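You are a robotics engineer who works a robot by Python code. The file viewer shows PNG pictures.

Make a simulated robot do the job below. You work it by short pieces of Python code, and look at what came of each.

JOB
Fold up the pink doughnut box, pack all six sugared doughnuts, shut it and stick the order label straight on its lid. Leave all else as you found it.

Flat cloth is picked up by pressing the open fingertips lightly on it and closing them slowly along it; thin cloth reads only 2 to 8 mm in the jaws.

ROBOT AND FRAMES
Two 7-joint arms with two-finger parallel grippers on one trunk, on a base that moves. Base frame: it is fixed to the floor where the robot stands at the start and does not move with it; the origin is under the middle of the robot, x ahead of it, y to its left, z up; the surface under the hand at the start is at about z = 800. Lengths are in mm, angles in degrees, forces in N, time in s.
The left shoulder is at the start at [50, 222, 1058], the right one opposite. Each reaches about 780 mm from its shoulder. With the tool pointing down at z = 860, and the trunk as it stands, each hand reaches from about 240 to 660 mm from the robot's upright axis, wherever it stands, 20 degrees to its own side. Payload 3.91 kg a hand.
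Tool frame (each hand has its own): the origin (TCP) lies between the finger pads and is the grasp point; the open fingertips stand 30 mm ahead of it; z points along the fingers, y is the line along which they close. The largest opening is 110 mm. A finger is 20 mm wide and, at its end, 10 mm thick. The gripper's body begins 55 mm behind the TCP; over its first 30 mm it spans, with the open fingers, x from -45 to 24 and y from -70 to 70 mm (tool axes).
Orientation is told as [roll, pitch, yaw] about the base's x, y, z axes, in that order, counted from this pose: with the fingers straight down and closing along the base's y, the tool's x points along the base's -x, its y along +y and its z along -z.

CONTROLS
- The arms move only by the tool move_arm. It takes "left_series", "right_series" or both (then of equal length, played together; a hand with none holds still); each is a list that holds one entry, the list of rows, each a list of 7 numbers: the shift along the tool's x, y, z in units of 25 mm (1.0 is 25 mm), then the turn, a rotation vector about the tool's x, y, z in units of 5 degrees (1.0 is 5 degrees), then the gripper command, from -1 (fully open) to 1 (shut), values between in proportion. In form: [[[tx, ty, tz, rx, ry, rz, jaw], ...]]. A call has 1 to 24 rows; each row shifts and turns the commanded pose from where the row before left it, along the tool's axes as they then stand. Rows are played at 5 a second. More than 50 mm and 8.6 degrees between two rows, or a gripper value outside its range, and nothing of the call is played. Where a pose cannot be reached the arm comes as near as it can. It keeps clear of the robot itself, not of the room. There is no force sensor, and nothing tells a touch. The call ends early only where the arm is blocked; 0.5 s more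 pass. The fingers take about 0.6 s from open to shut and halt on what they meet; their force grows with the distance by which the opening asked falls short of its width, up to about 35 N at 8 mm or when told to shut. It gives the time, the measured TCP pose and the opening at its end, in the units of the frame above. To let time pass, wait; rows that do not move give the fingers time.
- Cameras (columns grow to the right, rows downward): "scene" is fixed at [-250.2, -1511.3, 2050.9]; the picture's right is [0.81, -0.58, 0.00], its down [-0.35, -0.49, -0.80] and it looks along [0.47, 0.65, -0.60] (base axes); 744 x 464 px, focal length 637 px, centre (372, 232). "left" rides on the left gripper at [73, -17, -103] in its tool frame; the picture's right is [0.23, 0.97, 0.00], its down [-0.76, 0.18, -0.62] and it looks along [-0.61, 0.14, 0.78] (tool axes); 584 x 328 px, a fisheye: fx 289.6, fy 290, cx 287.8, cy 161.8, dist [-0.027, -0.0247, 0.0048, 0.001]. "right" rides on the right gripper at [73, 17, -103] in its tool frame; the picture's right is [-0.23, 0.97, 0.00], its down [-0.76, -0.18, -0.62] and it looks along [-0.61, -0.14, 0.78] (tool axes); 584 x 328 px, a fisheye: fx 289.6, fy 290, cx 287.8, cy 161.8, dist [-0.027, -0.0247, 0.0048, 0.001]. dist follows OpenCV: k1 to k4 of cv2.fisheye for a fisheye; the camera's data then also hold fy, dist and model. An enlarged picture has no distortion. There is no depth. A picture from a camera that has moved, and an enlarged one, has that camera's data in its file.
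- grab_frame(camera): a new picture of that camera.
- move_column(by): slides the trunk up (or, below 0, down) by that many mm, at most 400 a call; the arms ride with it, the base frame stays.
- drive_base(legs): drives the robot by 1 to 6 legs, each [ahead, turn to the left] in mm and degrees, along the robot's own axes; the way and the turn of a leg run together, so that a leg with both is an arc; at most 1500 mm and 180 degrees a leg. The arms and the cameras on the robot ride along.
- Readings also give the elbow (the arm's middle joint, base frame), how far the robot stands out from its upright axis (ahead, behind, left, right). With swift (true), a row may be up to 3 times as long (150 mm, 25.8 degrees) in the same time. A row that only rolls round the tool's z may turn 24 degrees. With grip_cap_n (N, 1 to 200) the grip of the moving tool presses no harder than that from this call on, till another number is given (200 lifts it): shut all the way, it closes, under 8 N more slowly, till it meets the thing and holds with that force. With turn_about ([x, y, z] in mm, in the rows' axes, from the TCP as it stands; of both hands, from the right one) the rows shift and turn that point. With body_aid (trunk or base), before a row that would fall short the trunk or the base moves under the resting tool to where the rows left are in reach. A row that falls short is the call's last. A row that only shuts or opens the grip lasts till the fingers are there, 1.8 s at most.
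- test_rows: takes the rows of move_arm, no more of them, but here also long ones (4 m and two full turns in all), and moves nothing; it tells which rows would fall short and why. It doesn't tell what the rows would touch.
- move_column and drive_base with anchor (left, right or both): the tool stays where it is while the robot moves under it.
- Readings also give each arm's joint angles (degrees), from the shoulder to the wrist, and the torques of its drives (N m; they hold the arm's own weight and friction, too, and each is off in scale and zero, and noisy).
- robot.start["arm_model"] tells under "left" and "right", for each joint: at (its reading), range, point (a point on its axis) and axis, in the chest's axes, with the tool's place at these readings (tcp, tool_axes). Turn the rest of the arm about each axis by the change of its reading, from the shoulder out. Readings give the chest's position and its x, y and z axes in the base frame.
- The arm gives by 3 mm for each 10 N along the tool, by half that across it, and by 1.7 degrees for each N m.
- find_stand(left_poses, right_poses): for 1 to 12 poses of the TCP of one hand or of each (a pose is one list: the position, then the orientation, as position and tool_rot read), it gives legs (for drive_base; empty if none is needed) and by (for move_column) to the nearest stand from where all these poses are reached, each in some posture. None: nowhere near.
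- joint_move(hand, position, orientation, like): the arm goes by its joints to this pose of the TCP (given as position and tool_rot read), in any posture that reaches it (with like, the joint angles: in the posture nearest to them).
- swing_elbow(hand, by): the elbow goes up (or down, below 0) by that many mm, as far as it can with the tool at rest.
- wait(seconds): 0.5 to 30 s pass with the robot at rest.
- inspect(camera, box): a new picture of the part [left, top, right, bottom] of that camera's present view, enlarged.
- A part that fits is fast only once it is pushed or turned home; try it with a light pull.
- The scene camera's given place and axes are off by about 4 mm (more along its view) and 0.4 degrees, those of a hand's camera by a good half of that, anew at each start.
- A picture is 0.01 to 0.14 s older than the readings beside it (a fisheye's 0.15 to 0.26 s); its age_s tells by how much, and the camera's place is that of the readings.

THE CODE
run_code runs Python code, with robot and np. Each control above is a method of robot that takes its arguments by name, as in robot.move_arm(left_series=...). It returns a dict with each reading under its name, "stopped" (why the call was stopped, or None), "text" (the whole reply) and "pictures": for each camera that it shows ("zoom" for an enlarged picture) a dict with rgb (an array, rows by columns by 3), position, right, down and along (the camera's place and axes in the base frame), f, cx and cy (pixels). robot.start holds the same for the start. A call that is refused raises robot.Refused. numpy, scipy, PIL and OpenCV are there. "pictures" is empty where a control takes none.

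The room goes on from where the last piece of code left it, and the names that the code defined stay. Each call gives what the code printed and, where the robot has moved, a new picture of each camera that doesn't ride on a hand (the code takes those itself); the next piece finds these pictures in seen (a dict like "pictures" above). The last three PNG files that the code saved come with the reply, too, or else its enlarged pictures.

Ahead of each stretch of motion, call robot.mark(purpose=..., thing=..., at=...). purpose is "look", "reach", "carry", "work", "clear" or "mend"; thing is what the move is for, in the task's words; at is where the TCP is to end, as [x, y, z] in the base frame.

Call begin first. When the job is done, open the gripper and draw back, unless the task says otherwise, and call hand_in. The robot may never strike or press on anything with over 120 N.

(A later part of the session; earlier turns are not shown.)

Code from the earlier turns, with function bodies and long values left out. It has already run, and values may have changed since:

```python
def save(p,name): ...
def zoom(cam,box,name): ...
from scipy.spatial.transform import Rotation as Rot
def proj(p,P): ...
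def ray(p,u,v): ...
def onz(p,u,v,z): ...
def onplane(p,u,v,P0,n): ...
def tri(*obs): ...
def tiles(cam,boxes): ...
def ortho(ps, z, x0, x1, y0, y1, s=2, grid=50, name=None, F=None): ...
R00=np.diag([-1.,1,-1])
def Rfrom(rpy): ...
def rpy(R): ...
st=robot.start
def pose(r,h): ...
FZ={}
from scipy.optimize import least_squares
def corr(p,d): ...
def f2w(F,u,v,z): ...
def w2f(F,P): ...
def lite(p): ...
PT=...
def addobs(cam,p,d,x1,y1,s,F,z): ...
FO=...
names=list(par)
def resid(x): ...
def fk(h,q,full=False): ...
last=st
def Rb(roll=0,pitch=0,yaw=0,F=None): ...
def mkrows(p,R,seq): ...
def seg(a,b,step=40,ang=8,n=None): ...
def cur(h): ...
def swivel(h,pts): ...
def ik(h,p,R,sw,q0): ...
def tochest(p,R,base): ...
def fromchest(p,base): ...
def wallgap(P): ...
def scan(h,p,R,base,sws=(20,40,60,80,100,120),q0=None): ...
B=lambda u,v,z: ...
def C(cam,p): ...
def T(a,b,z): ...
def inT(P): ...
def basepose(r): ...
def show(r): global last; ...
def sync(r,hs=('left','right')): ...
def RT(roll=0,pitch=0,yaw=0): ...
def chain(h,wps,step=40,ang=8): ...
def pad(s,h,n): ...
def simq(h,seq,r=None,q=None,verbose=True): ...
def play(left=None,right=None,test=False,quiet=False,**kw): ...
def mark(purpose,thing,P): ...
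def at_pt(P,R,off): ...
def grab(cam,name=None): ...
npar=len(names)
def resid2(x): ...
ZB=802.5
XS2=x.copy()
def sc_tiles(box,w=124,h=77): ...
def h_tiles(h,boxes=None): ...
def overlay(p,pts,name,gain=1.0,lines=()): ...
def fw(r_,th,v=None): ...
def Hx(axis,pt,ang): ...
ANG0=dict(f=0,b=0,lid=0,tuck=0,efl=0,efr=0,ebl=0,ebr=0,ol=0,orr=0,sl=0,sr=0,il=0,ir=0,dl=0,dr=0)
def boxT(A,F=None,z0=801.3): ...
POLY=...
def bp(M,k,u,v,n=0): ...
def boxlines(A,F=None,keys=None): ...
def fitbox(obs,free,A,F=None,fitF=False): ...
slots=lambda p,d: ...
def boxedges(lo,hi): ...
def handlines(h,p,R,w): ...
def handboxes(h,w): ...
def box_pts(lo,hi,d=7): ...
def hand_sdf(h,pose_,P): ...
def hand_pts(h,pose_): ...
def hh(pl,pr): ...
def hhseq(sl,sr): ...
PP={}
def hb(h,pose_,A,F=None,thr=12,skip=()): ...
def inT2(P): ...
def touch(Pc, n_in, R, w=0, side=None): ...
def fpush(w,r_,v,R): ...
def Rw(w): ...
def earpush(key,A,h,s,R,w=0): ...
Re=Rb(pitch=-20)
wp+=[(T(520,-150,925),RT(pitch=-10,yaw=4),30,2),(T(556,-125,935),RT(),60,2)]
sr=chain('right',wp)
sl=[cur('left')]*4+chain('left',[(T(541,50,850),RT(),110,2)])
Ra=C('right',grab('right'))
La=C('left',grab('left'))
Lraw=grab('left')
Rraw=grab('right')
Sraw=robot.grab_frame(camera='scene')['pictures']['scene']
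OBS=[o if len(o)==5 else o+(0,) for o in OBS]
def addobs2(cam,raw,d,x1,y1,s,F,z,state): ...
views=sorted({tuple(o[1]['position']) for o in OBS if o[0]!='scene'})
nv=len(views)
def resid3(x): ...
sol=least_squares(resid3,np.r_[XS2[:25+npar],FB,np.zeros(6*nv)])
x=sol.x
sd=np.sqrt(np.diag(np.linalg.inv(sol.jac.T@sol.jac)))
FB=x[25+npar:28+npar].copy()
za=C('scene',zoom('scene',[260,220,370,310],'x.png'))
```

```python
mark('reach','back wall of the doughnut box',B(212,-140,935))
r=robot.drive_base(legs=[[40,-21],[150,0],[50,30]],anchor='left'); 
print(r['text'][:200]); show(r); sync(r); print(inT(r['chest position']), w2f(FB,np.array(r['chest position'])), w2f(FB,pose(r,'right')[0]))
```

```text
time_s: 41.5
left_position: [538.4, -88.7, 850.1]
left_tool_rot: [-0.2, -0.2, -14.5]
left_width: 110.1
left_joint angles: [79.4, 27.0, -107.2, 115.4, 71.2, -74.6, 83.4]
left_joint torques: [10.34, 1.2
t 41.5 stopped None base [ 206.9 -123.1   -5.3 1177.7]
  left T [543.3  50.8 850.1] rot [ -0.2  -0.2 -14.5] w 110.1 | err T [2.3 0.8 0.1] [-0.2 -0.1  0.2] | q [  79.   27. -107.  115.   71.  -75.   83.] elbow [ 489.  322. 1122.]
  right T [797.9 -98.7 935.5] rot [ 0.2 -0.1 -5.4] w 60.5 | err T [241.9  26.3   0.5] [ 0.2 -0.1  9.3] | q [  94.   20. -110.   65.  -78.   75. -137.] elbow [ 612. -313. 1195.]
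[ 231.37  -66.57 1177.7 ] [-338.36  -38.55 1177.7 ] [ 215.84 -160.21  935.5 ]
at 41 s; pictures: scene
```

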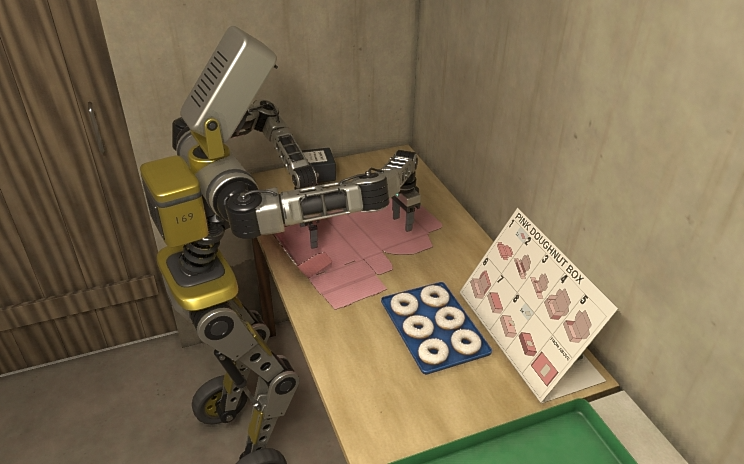

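```python
A=dict(ANG0,f=63,efr=83)
Rh=Rb(pitch=-38); hp=(10,0,30)
sl=chain('left',[(at_pt(B(-22,-15,822),Rb(pitch=-30),hp),Rb(pitch=-30),110,4),(at_pt(B(-22,-30,806),Rh,hp),Rh,110,1),(at_pt(B(-22,-30,798),Rh,hp),Rh,110,1)])
R1_=Rb(roll=3.5); print(R1_)
fp=lambda w:(0,-w/2,30)
sr=chain('right',[(at_pt(B(214,-194,840),R1_,fp(90)),R1_,90,4)])
play(sl,sr,test=True)
for q in sl: print(hb('left',q,A,skip=['base']))
for w,b in ((120,0),(130,0),(140,0),(150,0),(150,-15),(160,-25)): print(w,b,hb('left',sl[-1],dict(A,b=w,lid=b),skip=['base','f','efr']))
print(w2f(FB,sl[-1][0]-190*Rh[:,2]))
```

```text
[[-1.    0.1   0.01]
 [ 0.1   0.99  0.06]
 [ 0.    0.06 -1.  ]]
 sim left qmin [  71.    7. -121.  120.   24.  -97.   94.] qmax [  79.   25. -109.  125.   62.  -76.  126.] elbow b [228. 314.] end elbow [ 514.  228. 1069.] sw 89 err 0.1
 sim right qmin [  87.   18. -110.   62.  -79.   68. -138.] qmax [  93.   19. -110.   65.  -78.   73. -137.] elbow b [-309. -304.] end elbow [ 614. -304. 1157.] sw 107 err 0.0
6 rows; every row is in reach
[]
[]
[]
[]
[('tip+', 'table', 6.0), ('tip-', 'table', 6.0)]
[('tip+', 'table', -2.0), ('tip-', 'table', -2.0)]
120 0 [('tip+', 'table', -2.0), ('tip-', 'table', -2.0)]
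130 0 [('tip+', 'table', -2.0), ('tip-', 'table', -2.0)]
140 0 [('block', 'lid', -8.0), ('cyl', 'lid', -8.2), ('wrist', 'lid', 9.2), ('cyl', 'tuck', -8.2), ('wrist', 'tuck', -19.7), ('tip+', 'table', -2.0), ('tip-', 'table', -2.0)]
150 0 [('fin+', 'lid', 7.1), ('fin-', 'lid', 7.1), ('housing', 'lid', -17.9), ('block', 'lid', 8.1), ('cyl', 'lid', -25.9), ('cyl', 'tuck', -24.3), ('wrist', 'tuck', -10.4), ('tip+', 'table', -2.0), ('tip-', 'table', -2.0)]
150 -15 [('block', 'lid', -8.9), ('cyl', 'lid', -4.9), ('wrist', 'lid', 10.3), ('cyl', 'tuck', -5.6), ('wrist', 'tuck', -12.9), ('tip+', 'table', -2.0), ('tip-', 'table', -2.0)]
160 -25 [('housing', 'lid', 0.5), ('block', 'lid', -6.2), ('cyl', 'lid', -16.3), ('cyl', 'tuck', -16.3), ('wrist', 'tuck', -23.6), ('tip+', 'table', -2.0), ('tip-', 'table', -2.0)]
[-149.57  -30.    977.52]
at 41 s; pictures: scene
```

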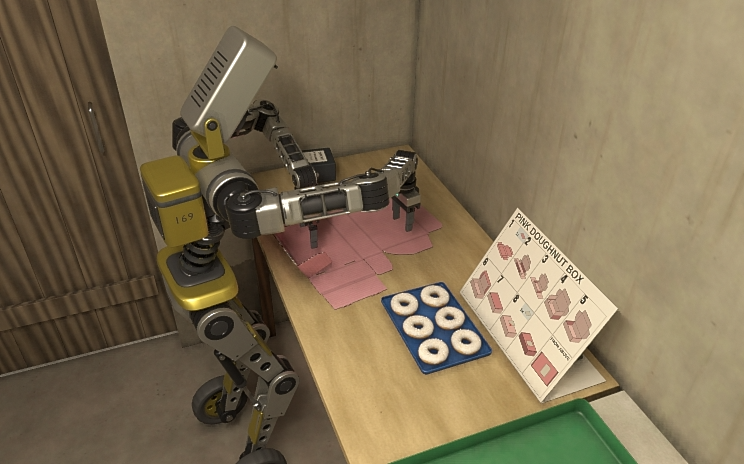

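```python
def seg_d(P,a,b):
    t=np.clip((P-a)@(b-a)/((b-a)@(b-a)),0,1); return np.linalg.norm(P-(a+t[:,None]*(b-a)),axis=1)
def armbox(h,q,A,base=None):
    base=base or basepose(last); pts=np.array([fromchest(p,base) for p in fk(h,q,True)[2]]); M=boxT(A); out=[]
    for k in POLY:
        P=(PP[k]@M[k].T)[:,:3]
        out+=[(round(float(seg_d(P,pts[3],pts[5]).min()-42)),'fore',k),(round(float(np.linalg.norm(P-pts[3],axis=1).min()-62)),'elbow',k),(round(float(seg_d(P,pts[1],pts[3]).min()-50)),'upper',k)]
    return min(out)
base=basepose(last)
for pit,uu,vv in ((-38,-22,-30),(-45,-15,-30),(-45,-15,0)):
  Rh=Rb(pitch=pit); P=at_pt(B(uu,vv,802),Rh,hp); pc,Rc=tochest(P,Rh,base); q=np.array([71,7,-121,125,24,-97,126.]); print(pit,uu,vv,hb('left',(P,Rh,110),A,skip=['base']),w2f(FB,P-190*Rh[:,2]))
  for sw in (90,70,55,40,25):
    q,e=ik('left',pc,Rc,sw,q); E=fromchest(fk('left',q,True)[2][3],base)
    print(' ',sw,q.round(),round(e,1),'elbow box',w2f(FB,E).round(),'T',inT(E).round(),[armbox('left',q,dict(A,b=w)) for w in (125,135,145)])
```

```text
-38 -22 -30 [('tip+', 'table', 2.0), ('tip-', 'table', 2.0)] [-149.57  -30.    981.52]
  90 [  72.    7. -121.  121.   25.  -96.  127.] 0.0 elbow box [ -11.  205. 1074.] T [ 516.  226. 1074.] [(-40, 'fore', 'tuck'), (-40, 'fore', 'tuck'), (-33, 'fore', 'tuck')]
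  70 [  56.   14. -108.  121.   13. -102.  110.] 0.0 elbow box [ -51.  240. 1008.] T [ 471.  254. 1008.] [(-8, 'elbow', 'dl'), (-41, 'fore', 'tuck'), (-33, 'fore', 'tuck')]
  55 [  43.   17.  -96.  121.    3. -104.   97.] 0.0 elbow box [-95. 253. 963.] T [426. 260. 963.] [(23, 'elbow', 'dl'), (-13, 'fore', 'tuck'), (-33, 'fore', 'tuck')]
  40 [  29.   17.  -85.  121.   -7. -103.   83.] 0.0 elbow box [-146.  253.  925.] T [375. 252. 925.] [(23, 'elbow', 'efl'), (1, 'fore', 'tuck'), (-41, 'fore', 'tuck')]
  25 [  16.   15.  -73.  121.  -17. -100.   70.] 0.0 elbow box [-203.  241.  898.] T [321. 231. 898.] [(36, 'elbow', 'efl'), (1, 'fore', 'tuck'), (-40, 'fore', 'tuck')]
-45 -15 -30 [('cyl', 'f', 11.4), ('tip+', 'table', 2.0), ('tip-', 'table', 2.0)] [-163.49  -30.    964.63]
  90 [  70.    5. -124.  120.   18. -101.  130.] 0.0 elbow box [ -13.  195. 1066.] T [ 515.  216. 1066.] [(-41, 'fore', 'tuck'), (-40, 'fore', 'tuck'), (-41, 'fore', 'tuck')]
  70 [  55.   13. -111.  120.    5. -104.  112.] 0.0 elbow box [ -54.  234. 1002.] T [ 469.  248. 1002.] [(-15, 'elbow', 'dl'), (-39, 'fore', 'tuck'), (-41, 'fore', 'tuck')]
  55 [  42.   17. -100.  120.   -6. -104.   98.] 0.0 elbow box [-97. 251. 960.] T [423. 258. 960.] [(25, 'elbow', 'dl'), (-1, 'fore', 'tuck'), (-41, 'fore', 'tuck')]
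  40 [  29.   18.  -89.  120.  -16. -101.   85.] 0.0 elbow box [-150.  255.  924.] T [371. 254. 924.] [(24, 'elbow', 'efl'), (23, 'fore', 'tuck'), (-29, 'fore', 'tuck')]
  25 [ 16.  16. -77. 120. -25. -97.  73.] 0.0 elbow box [-207.  247.  898.] T [315. 237. 898.] [(42, 'elbow', 'efl'), (23, 'fore', 'tuck'), (-29, 'fore', 'tuck')]
-45 -15 0 [('cyl', 'f', 11.4), ('tip+', 'table', 2.0), ('tip-', 'table', 2.0)] [-163.49   -0.    964.63]
  90 [  70.   11. -126.  124.   14. -100.  128.] 0.0 elbow box [ -17.  228. 1065.] T [ 507.  247. 1065.] [(-28, 'fore', 'tuck'), (-41, 'fore', 'tuck'), (-40, 'fore', 'tuck')]
  70 [  54.   20. -112.  124.    1. -103.  110.] 0.0 elbow box [ -63.  268. 1003.] T [ 455.  280. 1003.] [(10, 'fore', 'dl'), (-24, 'fore', 'tuck'), (-41, 'fore', 'tuck')]
  55 [  40.   23.  -99.  124.   -8. -102.   97.] 0.0 elbow box [-110.  284.  961.] T [406. 288. 961.] [(50, 'fore', 'dl'), (7, 'fore', 'tuck'), (-41, 'fore', 'tuck')]
  40 [ 26.  24. -86. 124. -17. -99.  83.] 0.0 elbow box [-165.  286.  927.] T [351. 282. 927.] [(46, 'elbow', 'efl'), (23, 'fore', 'tuck'), (-29, 'fore', 'tuck')]
  25 [ 12.  21. -73. 124. -25. -94.  71.] 0.0 elbow box [-224.  275.  901.] T [294. 261. 901.] [(54, 'fore', 'f'), (23, 'fore', 'tuck'), (-29, 'fore', 'tuck')]
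at 41 s; pictures: none, as the robot has not moved
```

```python
Rh=Rb(pitch=-45)
sl=chain('left',[(at_pt(B(-8,0,826),Rb(pitch=-32),hp),Rb(pitch=-32),110,4),(at_pt(B(-15,-18,812),Rh,hp),Rh,110,2)])
sr=chain('right',[(at_pt(B(214,-196,825),R1_,fp(90)),R1_,90,6)])
for q in sl: print(hb('left',q,A,skip=['base']))
mark('reach','back wall of the doughnut box',sr[-1][0])
r=play(sl,sr)
r=robot.swing_elbow(hand='left',by=-110); show(r)
print(armbox('left',np.array(r['left_joint angles']),A))
Zr=h_tiles('right',[[x,y,x+130,y+130] for x in (60,160,260,360) for y in (0,100)])
ortho(Zr,802,100,290,-260,-60,s=5,grid=20,name='o2.png',F=FB); save(Zr[0],'a.png')
```

```text
[]
[]
[]
[]
[]
[]
t 43.1 stopped None base [ 207.3 -122.    -5.3 1181.5]
  left T [533.5   3.2 842.1] rot [ -0.1 -45.2  -5.3] w 110.1 | err T [0.1 0.3 1.8] [-0.1 -0.2  0.2] | q [  70.    8. -123.  123.   17. -102.  128.] elbow [ 512.  232. 1065.]
  right T [795.6 -92.2 857.9] rot [ 3.2  0.2 -5.4] w 90.2 | err T [ 0.8 -0.5  0.2] [-0.3  0.2  0.2] | q [  85.   17. -110.   60.  -80.   67. -139.] elbow [ 616. -300. 1149.]
t 44.5 stopped None base [ 208.6 -121.6   -5.3 1179.6]
  left T [533.6   2.2 840.1] rot [  0.2 -45.   -5.6] w 110.1 | err T [ 0.2 -0.6 -0.2] [ 0.1 -0.   0.1] | q [  42.   19.  -99.  123.   -6. -105.   97.] elbow [416. 269. 961.]
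  right T [795.7 -92.7 857.1] rot [ 3.2  0.2 -5.4] w 90.2 | err T [ 0.8 -1.  -0.6] [-0.3  0.2  0.2] | q [  85.   18. -110.   60.  -80.   67. -139.] elbow [ 612. -301. 1148.]
(57, 'elbow', 'efl')
at 44 s; pictures: scene, o2.png, a.png
```

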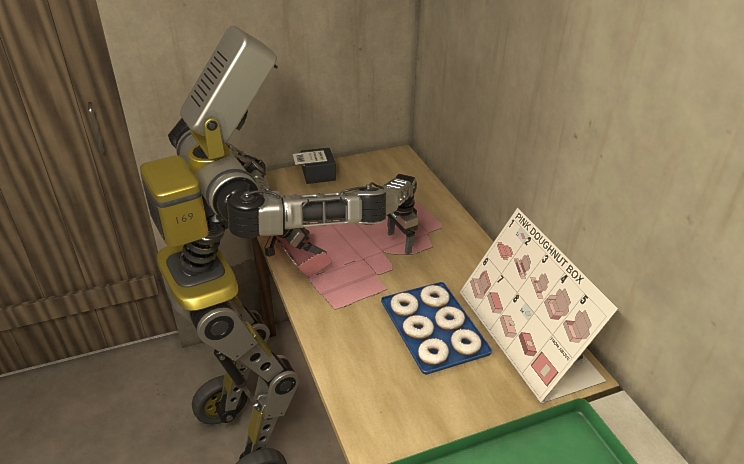

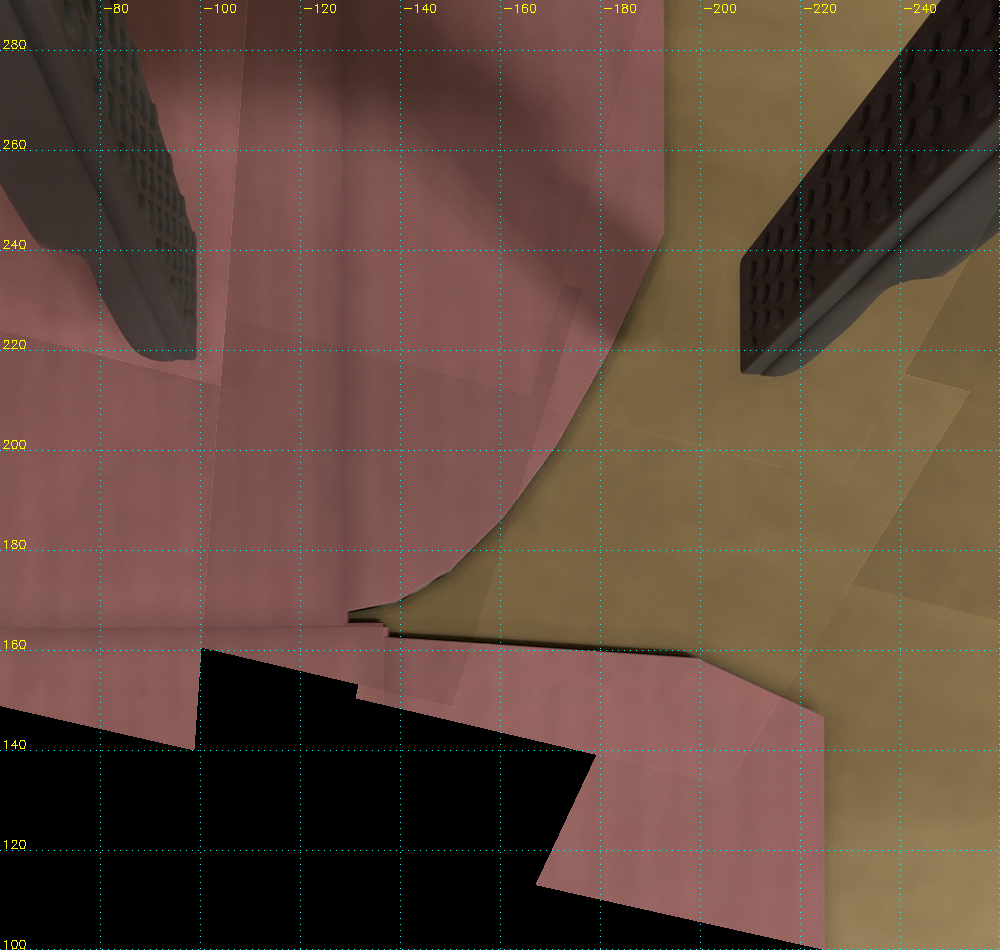

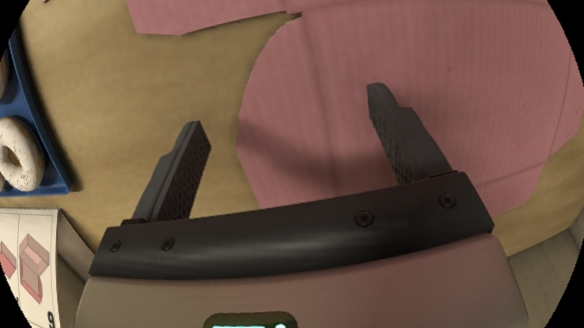

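```python
def padpt(u,v,z,R=None,w=90): R=R1_ if R is None else R; return at_pt(B(u,v,z),R,(0,-w/2,30))
sl=chain('left',[(at_pt(B(-15,-18,803),Rh,hp),Rh,110,1),(at_pt(B(-15,-18,796),Rh,hp),Rh,110,2)])
sr=chain('right',[(padpt(214,-191,808),R1_,90,1),(padpt(214,-188,799.5),R1_,90,2),(padpt(214,-184,799.5),R1_,90,1),(padpt(214,-181,799.8),R1_,90,1)])
mark('work','lid side flap of the doughnut box',padpt(214,-152,846))
r=play(sl,sr)
z=C('right',zoom('right',[160,70,280,190],'a.png')); zoom('scene',[375,215,455,270],'b.png');
```

```text
t 45.9 stopped None base [ 207.3 -122.3   -5.3 1179.1]
  left T [533.4   1.5 831.5] rot [ -0.1 -46.1  -5.4] w 110.1 | err T [-0.  -1.3  7.2] [-0.2 -1.1  0.1] | q [  41.   19. -100.  121.   -9. -103.   98.] elbow [413. 267. 957.]
  right T [792.2 -78.1 833.8] rot [ 3.2  0.  -5.3] w 90.7 | err T [-0.3 -1.2  1.3] [-0.3  0.   0.3] | q [  82.   14. -111.   56.  -81.   65. -140.] elbow [ 612. -284. 1133.]
at 46 s; pictures: scene, a.png, b.png
```

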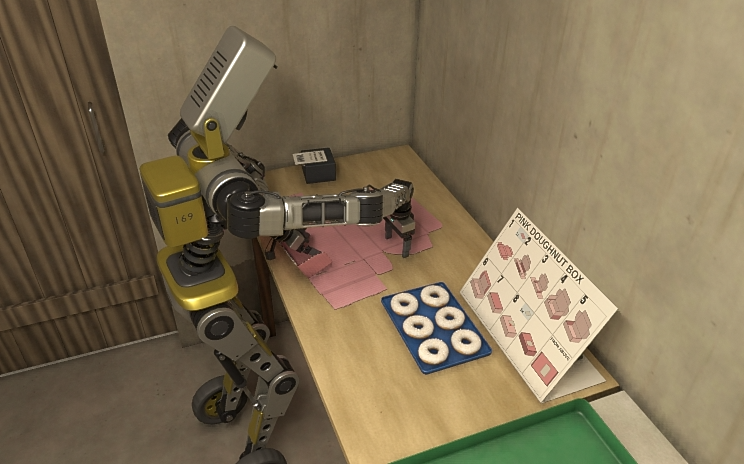

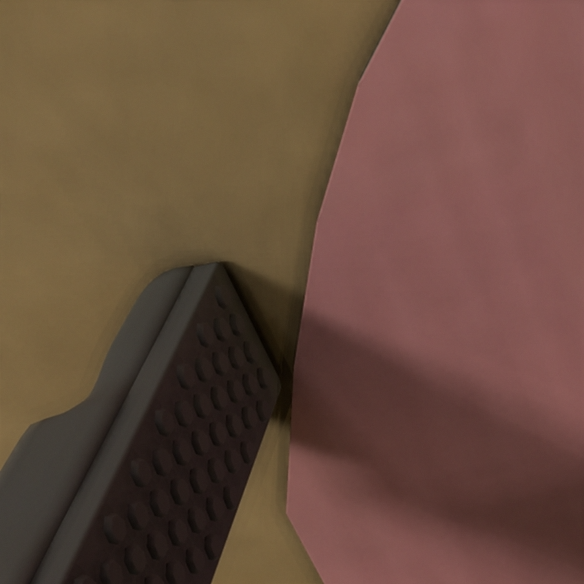

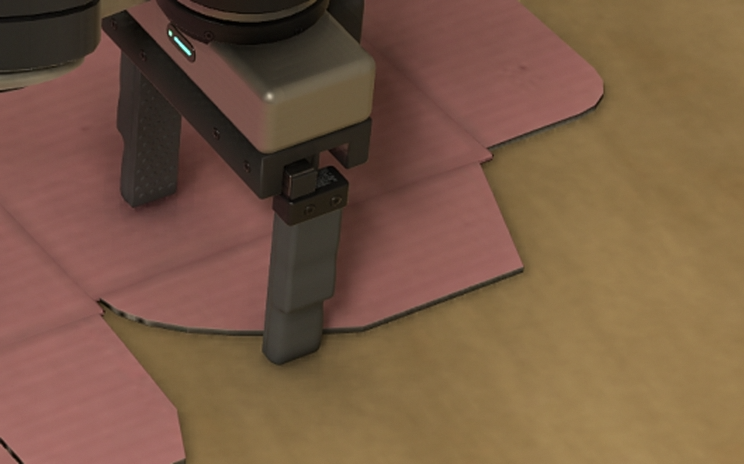

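```python
sr=chain('right',[(padpt(214,v,z),R1_,90,1) for v,z in ((-179,800),(-178.5,804),(-177.5,810),(-175.5,817),(-172.5,824))])
r=play(None,sr); print(r['right_joint torques'])
z=C('right',zoom('right',[140,30,340,230],'a.png')); zoom('scene',[375,215,455,270],'b.png');
```

```text
t 47.2 stopped None base [ 207.3 -122.1   -5.3 1179.1]
  left T [533.4   1.6 831.6] rot [  0.  -45.9  -5.4] w 110.1 | err T [-0.  -1.2  7.3] [-0.1 -0.9  0.2] | q [  41.   19. -100.  121.   -9. -103.   98.] elbow [413. 267. 957.]
  right T [790.5 -69.9 858.3] rot [ 3.6  0.  -5.5] w 90.7 | err T [-0.6 -1.3  1.6] [ 0.1 -0.   0.1] | q [  85.   14. -110.   58.  -80.   67. -138.] elbow [ 614. -286. 1146.]
[14.59, -0.28, 4.73, -0.61, -0.04, 0.01, 0.11]
at 47 s; pictures: scene, a.png, b.png
```

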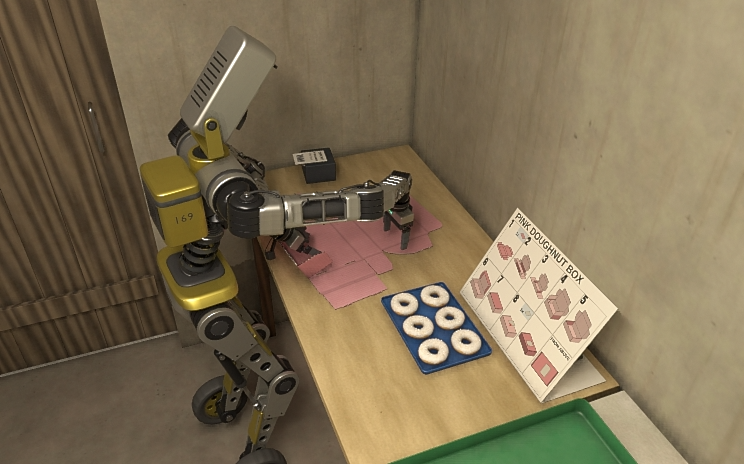

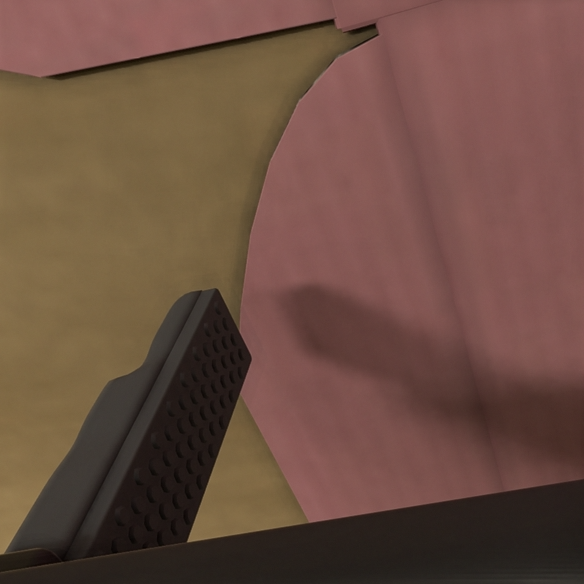

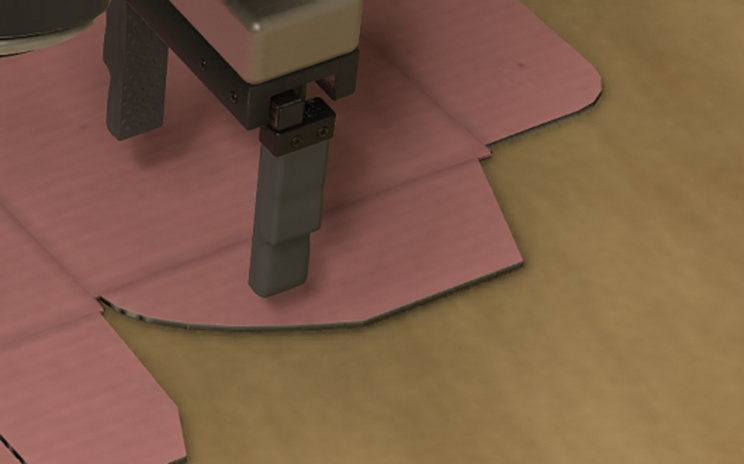

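```python
sr=chain('right',[(padpt(214,-186,814),R1_,90,1),(padpt(214,-187,799.3),R1_,90,2)]+[(padpt(214,v,z),R1_,90,1) for v,z in ((-180,799.3),(-175,799.5),(-174,803),(-173,809),(-170.5,816),(-167,823))])
mark('mend','lid side flap of the doughnut box',sr[-1][0])
r=play(None,sr); print(r['right_joint torques'])
z=C('right',zoom('right',[140,30,340,230],'a.png')); zoom('scene',[375,215,455,270],'b.png');
```

```text
t 49.5 stopped None base [ 207.4 -122.1   -5.3 1179.1]
  left T [533.4   1.6 831.6] rot [  0.  -45.9  -5.4] w 110.1 | err T [-0.  -1.2  7.3] [-0.1 -0.9  0.2] | q [  41.   19. -100.  121.   -9. -103.   98.] elbow [413. 267. 957.]
  right T [789.5 -62.9 855.2] rot [ 3.4 -0.1 -5.4] w 90.7 | err T [-0.8  0.2 -0.5] [-0.1 -0.1  0.2] | q [  84.   14. -109.   57.  -80.   67. -137.] elbow [ 615. -278. 1144.]
[14.26, 0.27, 4.52, -1.46, -0.05, -0.03, -0.01]
at 50 s; pictures: scene, a.png, b.png
```

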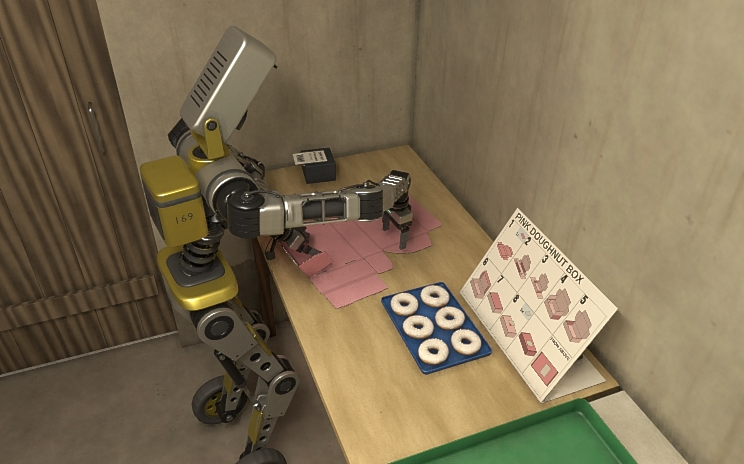

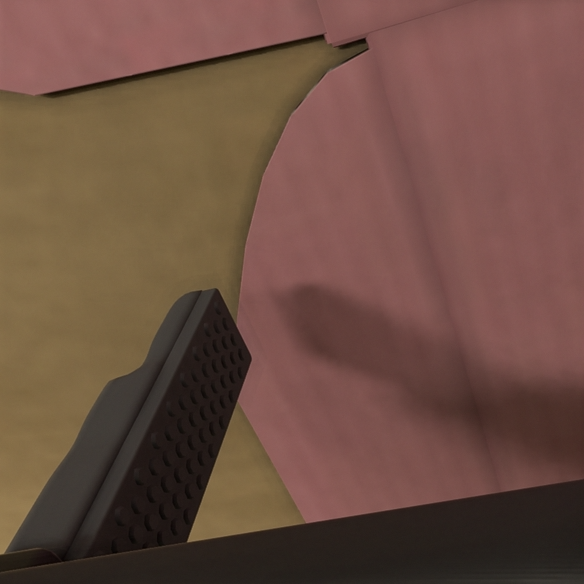

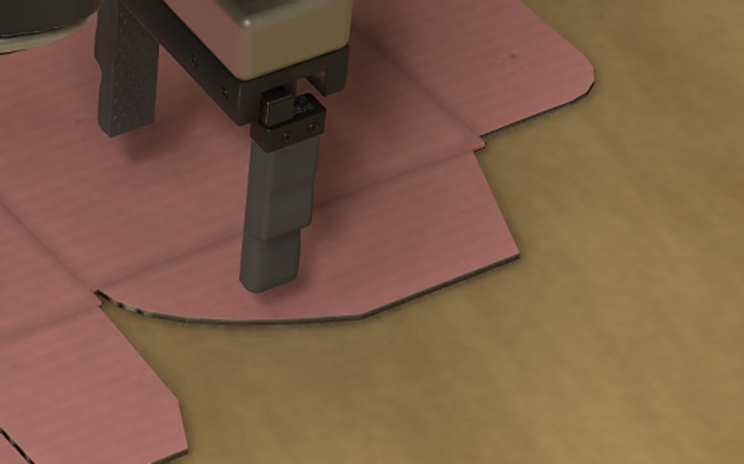

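```python
Zr=h_tiles('right',[[x,y,x+130,y+130] for x in (60,160,260,360) for y in (0,100)])
ortho(Zr,802,100,290,-260,-60,s=5,grid=20,name='o2.png',F=FB)
ortho(sc_tiles([270,170,460,325]),802,-150,430,-330,230,s=2,name='o3.png',F=FB)
zoom('left',[100,30,480,250],'a.png'); print(last['left_joint torques'])
```

```text
[2.64, 1.95, 0.21, 1.44, 1.73, 0.47, 0.24]
at 50 s; pictures: o2.png, o3.png, a.png
```

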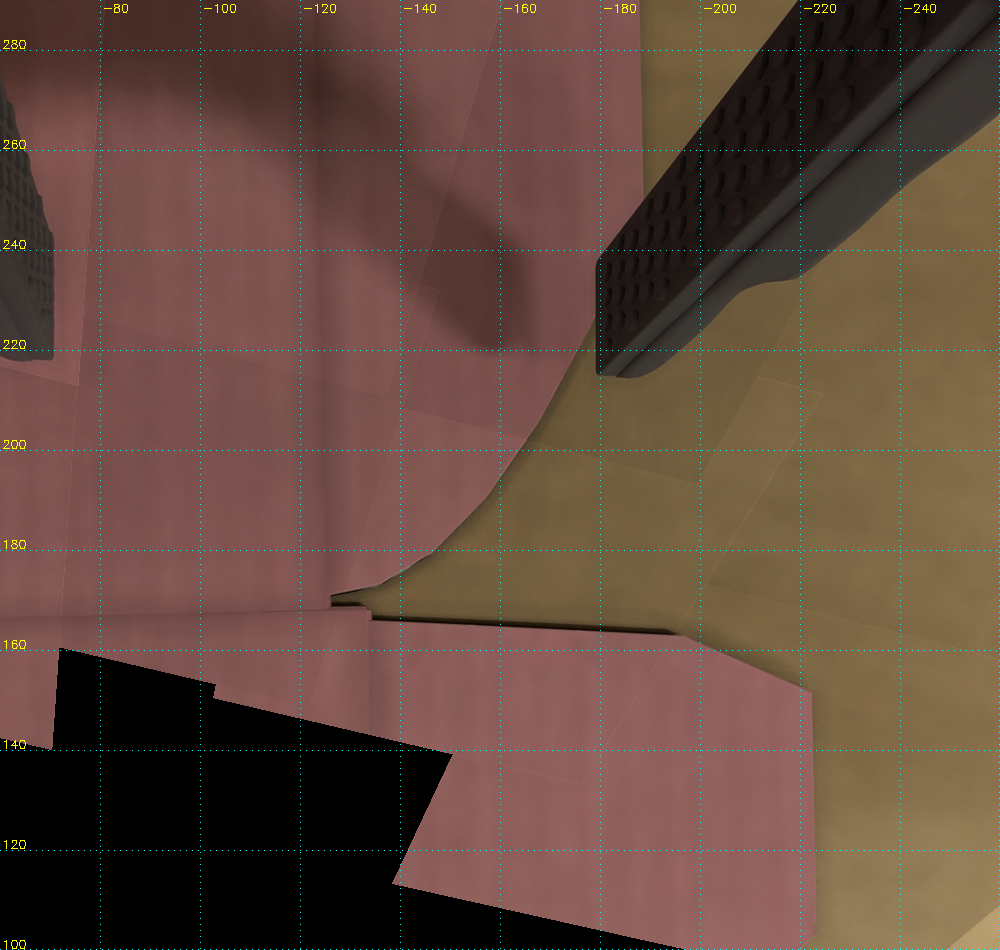

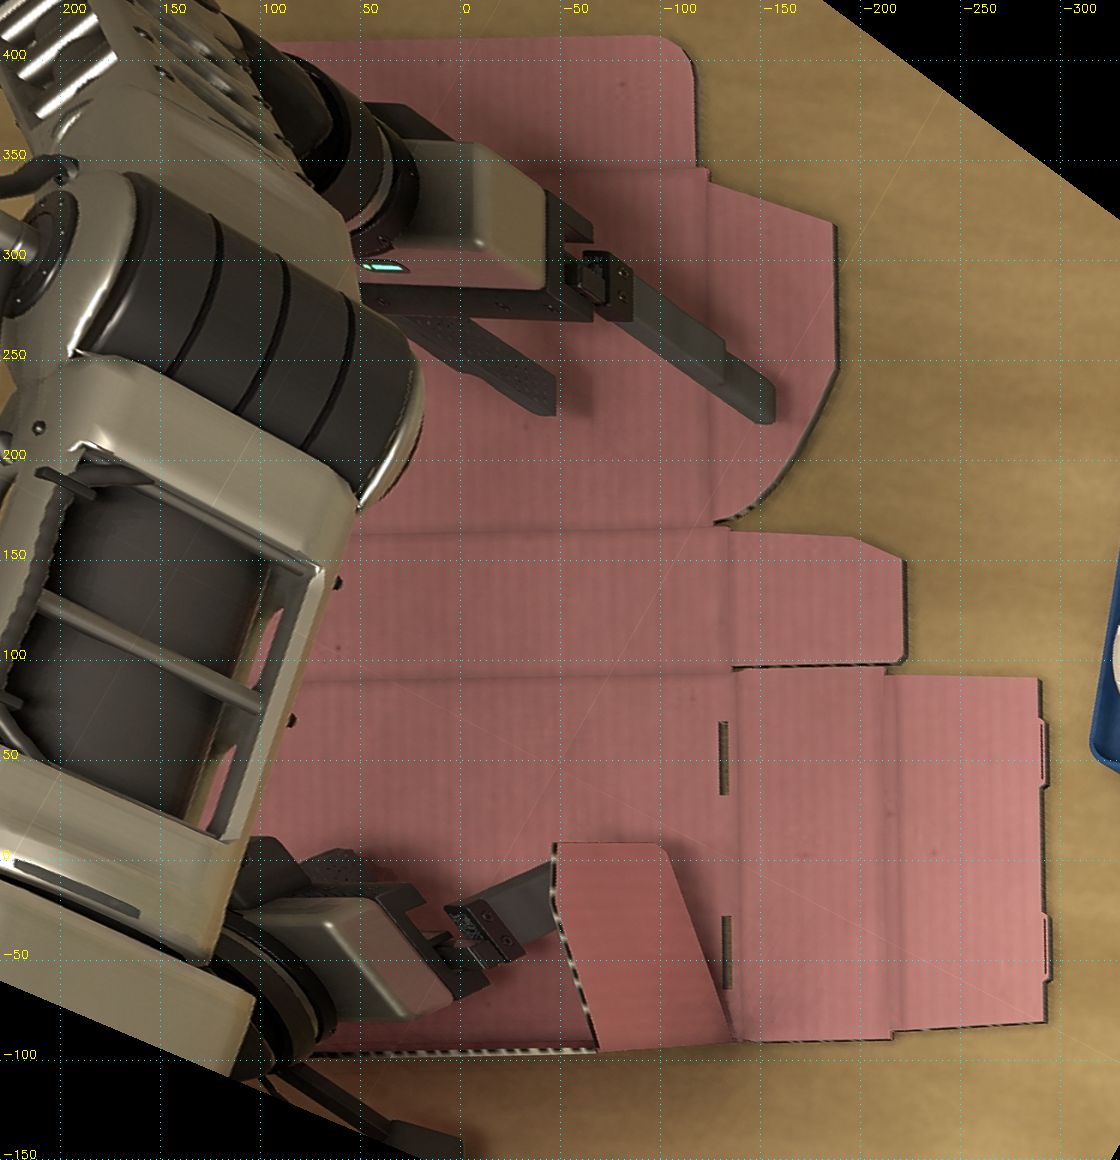

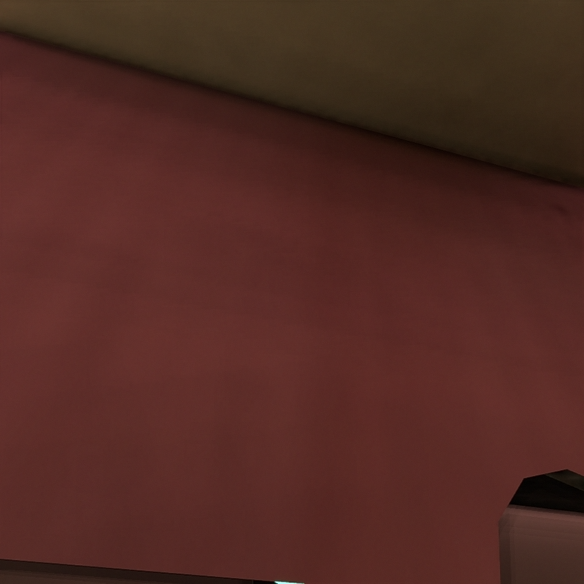

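```python
FB=np.r_[B(0.5,0.1,0)[:2],FB[2]+1.15]
def Rbox(): return Rot.from_euler('z',FB[2],degrees=True).as_matrix()
def Rx(a): return Rot.from_euler('x',a,degrees=True).as_matrix()
def Ry(a): return Rot.from_euler('y',a,degrees=True).as_matrix()
def Rz(a): return Rot.from_euler('z',a,degrees=True).as_matrix()
def gather(e,vc,L,vp,uu,pit,sgn=-1,press=4.0):
    # flap of length L hinged at v=vc, pivot fingertip at v=vp ; sgn=-1: right side
    E=np.array([vc+sgn*L*np.cos(np.radians(e)),801.3+L*np.sin(np.radians(e))]); P=np.array([vp,802.8])
    d=E-P; D=np.linalg.norm(d); phi=np.degrees(np.arctan2(d[1],abs(d[0]))-np.arcsin(2.2/D)); w=np.sqrt(D*D-2.2**2)-7
    R=Rbox()@Rx(sgn*phi)@Ry(pit)@R00
    return at_pt(B(uu,vp,802.8-press),R,(10,-sgn*(w/2+7),30)),R,w
G=lambda e,press=4.0: gather(e,-129.5,63.2,-85.3,250,-14,press=press)
p0,R0_,w0=G(1.3); print(w0,rpy(R0_))
s1=chain('right',[(p0+np.array([0,0,16]),R0_,108,3),(p0,R0_,108,2)])
s2=[G(e)[:2]+(0,) for e in (6,12,20,29,38,48,58,68,75)]
play(None,s1+s2,test=True)
for e in (1.3,38,75): print(e,G(e)[2],rpy(G(e)[1]),hb('right',G(e,0),dict(A,dr=e)))
```

```text
100.3612149275864 [  1.25 -14.    -4.71]
 sim right qmin [  71.  -26. -131.    6. -103.   54. -143.] qmax [  85.   14. -111.   58.  -84.   83. -129.] elbow b [-281.  -98.] end elbow [ 542. -101. 1090.] sw 123 err 11.0
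14 rows; right hand would fall short: row 13, 14 (row 13: joint 2 at its end (1 is at the shoulder); short by 4.0 mm and 3.0 degrees; the last pose is in reach with the trunk moved by -100.0 mm; with body_aid the robot looks for a place from which the rows are in reach)
1.3 100.3612149275864 [  1.25 -14.    -4.71] [('tip+', 'lid', 0.2), ('tip-', 'dr', -3.0), ('tip+', 'table', 2.7), ('tip-', 'table', 0.3)]
38 94.14881167561275 [-21.03 -13.1    0.57] [('tip+', 'lid', 0.1), ('tip-', 'dr', -3.0), ('tip+', 'table', 1.8)]
75 77.90077390717921 [-43.9  -10.19   5.24] [('tip+', 'lid', -0.3), ('tip-', 'dr', -2.8), ('tip+', 'table', 0.8)]
at 50 s; pictures: scene
```

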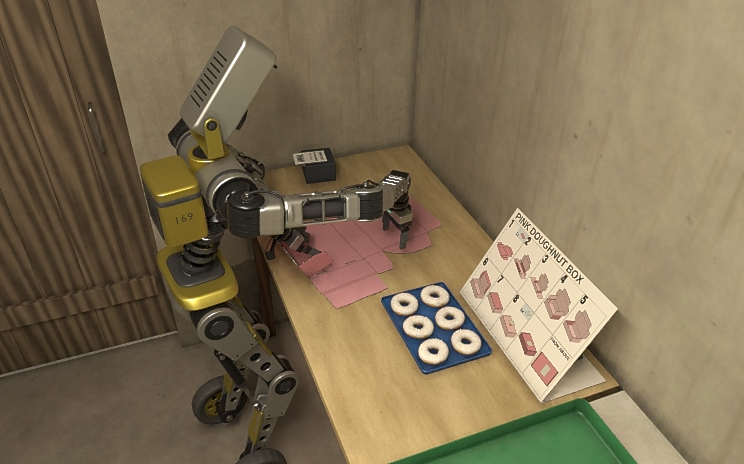

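```python
G=lambda e,press=4.0: gather(e,-129.5,63.2,-85.3,250,np.interp(e,[10,65],[-14,-27]),press=press)
p0,R0_,w0=G(1.3)
s1=chain('right',[(p0+np.array([0,0,16]),R0_,108,3),(p0,R0_,108,2)])
s2=[G(e)[:2]+(0,) for e in (6,12,20,29,38,47,56,64,70)]
play(None,s1+s2,test=True)
mark('mend','lid side flap of the doughnut box',p0)
r=play(None,s1)
r=play(None,[(p0,R0_,0)],grip_cap_n=10)
z=C('right',zoom('right',[110,40,290,220],'a.png')); zoom('scene',[375,205,455,260],'b.png');
```

```text
sim right qmin [  83.  -13. -133.   45. -109.   54. -136.] qmax [  87.   14. -111.   58.  -84.   76. -116.] elbow b [-281. -148.] end elbow [ 583. -148. 1132.] sw 127 err 0.1
14 rows; every row is in reach
t 50.8 stopped None base [ 206.1 -121.9   -5.3 1178.8]
  left T [533.1   1.4 831.6] rot [  0.  -45.9  -5.4] w 110.1 | err T [-0.3 -1.4  7.3] [-0.1 -0.9  0.2] | q [  41.   19. -100.  121.   -9. -103.   98.] elbow [413. 271. 959.]
  right T [834.3 -72.1 833. ] rot [  1.4 -14.2  -4.6] w 108.0 | err T [ 0.6 -1.7  3.9] [ 0.1 -0.2  0.2] | q [  83.   13. -113.   56.  -92.   54. -133.] elbow [ 612. -279. 1132.]
t 56.0 stopped None base [ 206.2 -122.2   -5.3 1178.6]
  left T [533.    1.2 831.6] rot [  0.  -45.9  -5.4] w 110.1 | err T [-0.4 -1.6  7.3] [-0.1 -0.9  0.2] | q [  41.   19. -100.  121.   -9. -103.   98.] elbow [413. 268. 957.]
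  right T [834.8 -74.7 833.7] rot [  1.4 -14.5  -4.9] w 85.9 | err T [ 1.  -4.4  4.6] [ 0.1 -0.5 -0.1] | q [  83.   14. -113.   56.  -92.   54. -133.] elbow [ 614. -281. 1134.]
at 56 s; pictures: scene, a.png, b.png
```

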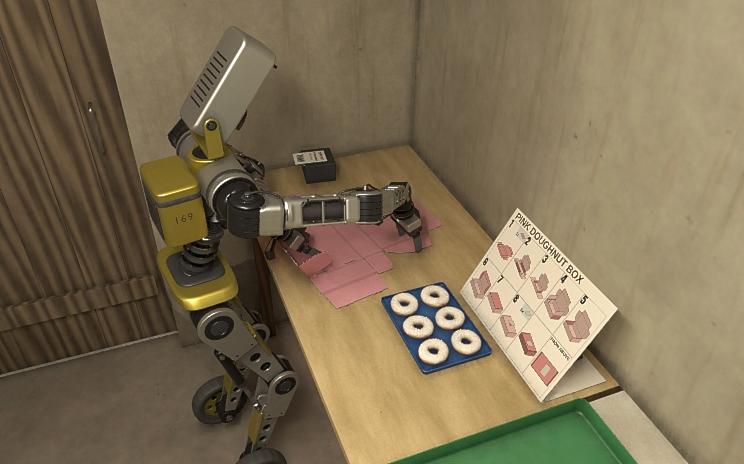

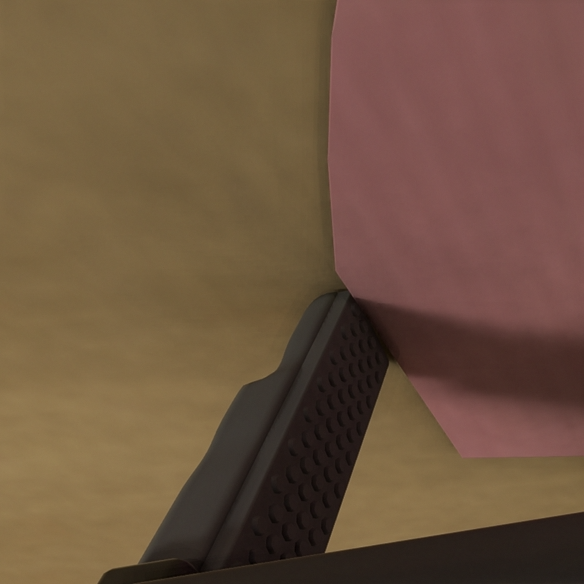

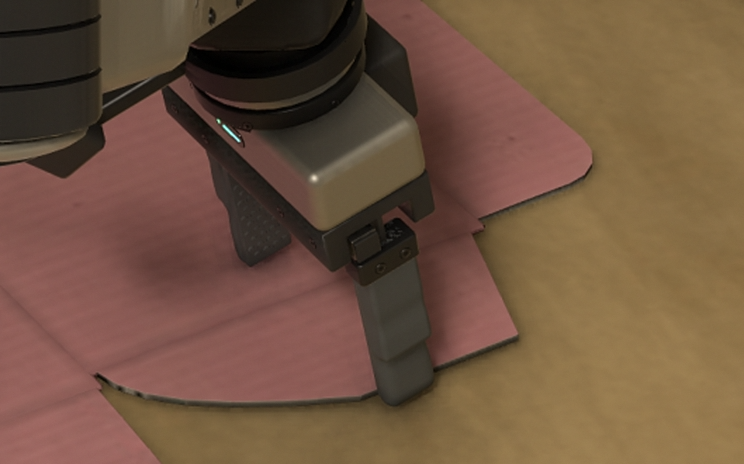

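```python
G=lambda e,press=4.5: gather(e,-128.7,62.5,-98,250,np.interp(e,[10,65],[-14,-27]),press=press)
print(G(1.3)[2], w2f(FB,G(1.3)[0]), w2f(FB,pose(last,'right')[0]))
s2=[G(e)[:2]+(0,) for e in (5,11,19,28,36)]
mark('work','lid side flap of the doughnut box',G(68)[0])
r=play(None,s2,grip_cap_n=6); print(G(36)[2])
z=C('right',zoom('right',[110,40,340,240],'a.png')); zoom('scene',[365,195,455,260],'b.png');
```

```text
86.15797544081212 [ 252.45 -148.84  828.59] [ 252.69 -147.62  833.7 ]
t 57.9 stopped None base [ 208.1 -122.3   -5.2 1180. ]
  left T [533.2   1.8 831.6] rot [  0.1 -45.9  -5.4] w 110.1 | err T [-0.2 -1.1  7.3] [-0.  -0.9  0.2] | q [  41.   19. -100.  121.   -9. -103.   98.] elbow [416. 269. 958.]
  right T [829.1 -56.2 848.5] rot [-22.7 -19.4   3. ] w 69.2 | err T [1.  2.2 3. ] [ 0.6 -0.7 -0.2] | q [  87.    0. -126.   55. -103.   66. -119.] elbow [ 608. -213. 1150.]
81.54684060489691
at 58 s; pictures: scene, a.png, b.png
```

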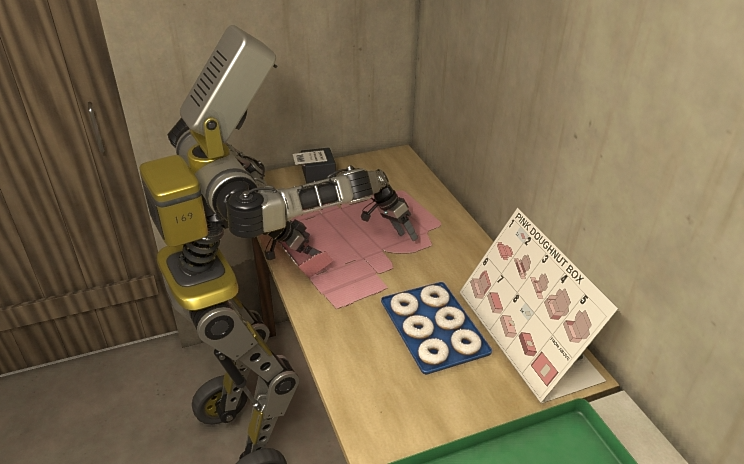

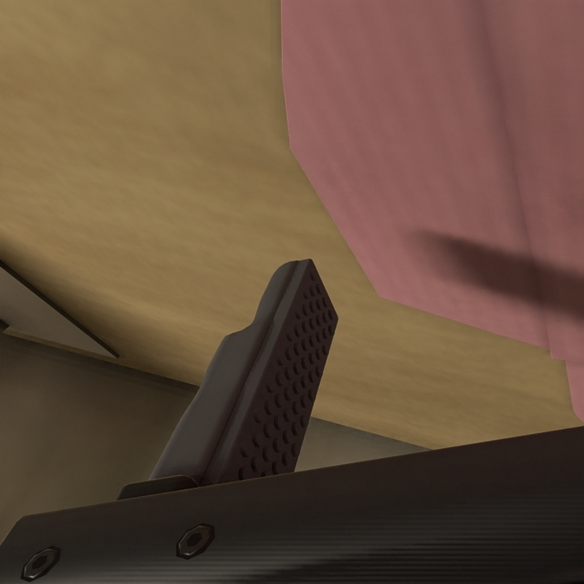

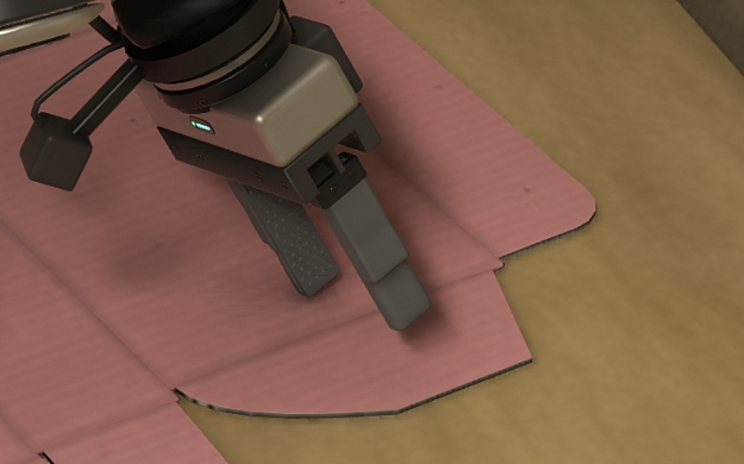

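```python
ortho(sc_tiles([270,170,460,325]),802,-150,430,-330,230,s=2,name='o3.png',F=FB)
def Rlean(t,psi=0,spin=-90,sgn=-1):
    # fingers lean outward by t (sgn=-1: wrist to the right), wrist swung back by psi, hand spun about its axis
    return Rbox()@Rz(sgn*psi)@Rx(-sgn*t)@Rz(spin)@R00
def Rpinch(t,roll=0): return Rbox()@Rx(-roll)@Ry(-t)@Rz(-90)@R00
tip=(0,0,30)
def wallpt(t,h,v): return B(-91.6-h*np.sin(np.radians(t)),v,801.3+h*np.cos(np.radians(t)))
Rpi=Rpinch(15)
R_mid=Rbox()@Ry(-27)@Rz(-30)@R00
sl=chain('left',[(at_pt(B(-20,-20,850),Rb(pitch=-40,yaw=-5),tip),Rb(pitch=-40,yaw=-5),110,2),(at_pt(B(-60,-30,895),R_mid,tip),R_mid,90,4),(at_pt(wallpt(22,90,-40),Rpi,tip),Rpi,50,8),(at_pt(wallpt(15,15,-40),Rpi,tip),Rpi,50,3)])
Rs=Rlean(68,12)
Rmid=Rlean(20,0,-45)
sr=chain('right',[(at_pt(B(225,-170,880),Rmid,tip),Rmid,20,8),(at_pt(B(222,-205,835),Rs,tip),Rs,0,9)])
play(sl,sr,test=True)
print([ (i,hb('left',q,A,skip=['base'],thr=6)) for i,q in enumerate(sl) if hb('left',q,A,skip=['base'],thr=6)])
print([ (i,hb('right',q,A,thr=8)) for i,q in enumerate(sr) if hb('right',q,A,thr=8)])
```

```text
sim left qmin [  42.    5. -102.  125.   -3. -122.   25.] qmax [  60.   19.  -87.  135.   50. -101.   94.] elbow b [212. 273.] end elbow [ 484.  240. 1019.] sw 68 err 0.0
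 sim right qmin [  57.    3. -123.   43.  -98.   65. -119.] qmax [  88.   35.  -78.   61.  -26.   67. -108.] elbow b [-396. -228.] end elbow [ 555. -396. 1044.] sw 88 err 0.0
17 rows; every row is in reach
[]
[]
at 62 s; pictures: scene, o3.png
```

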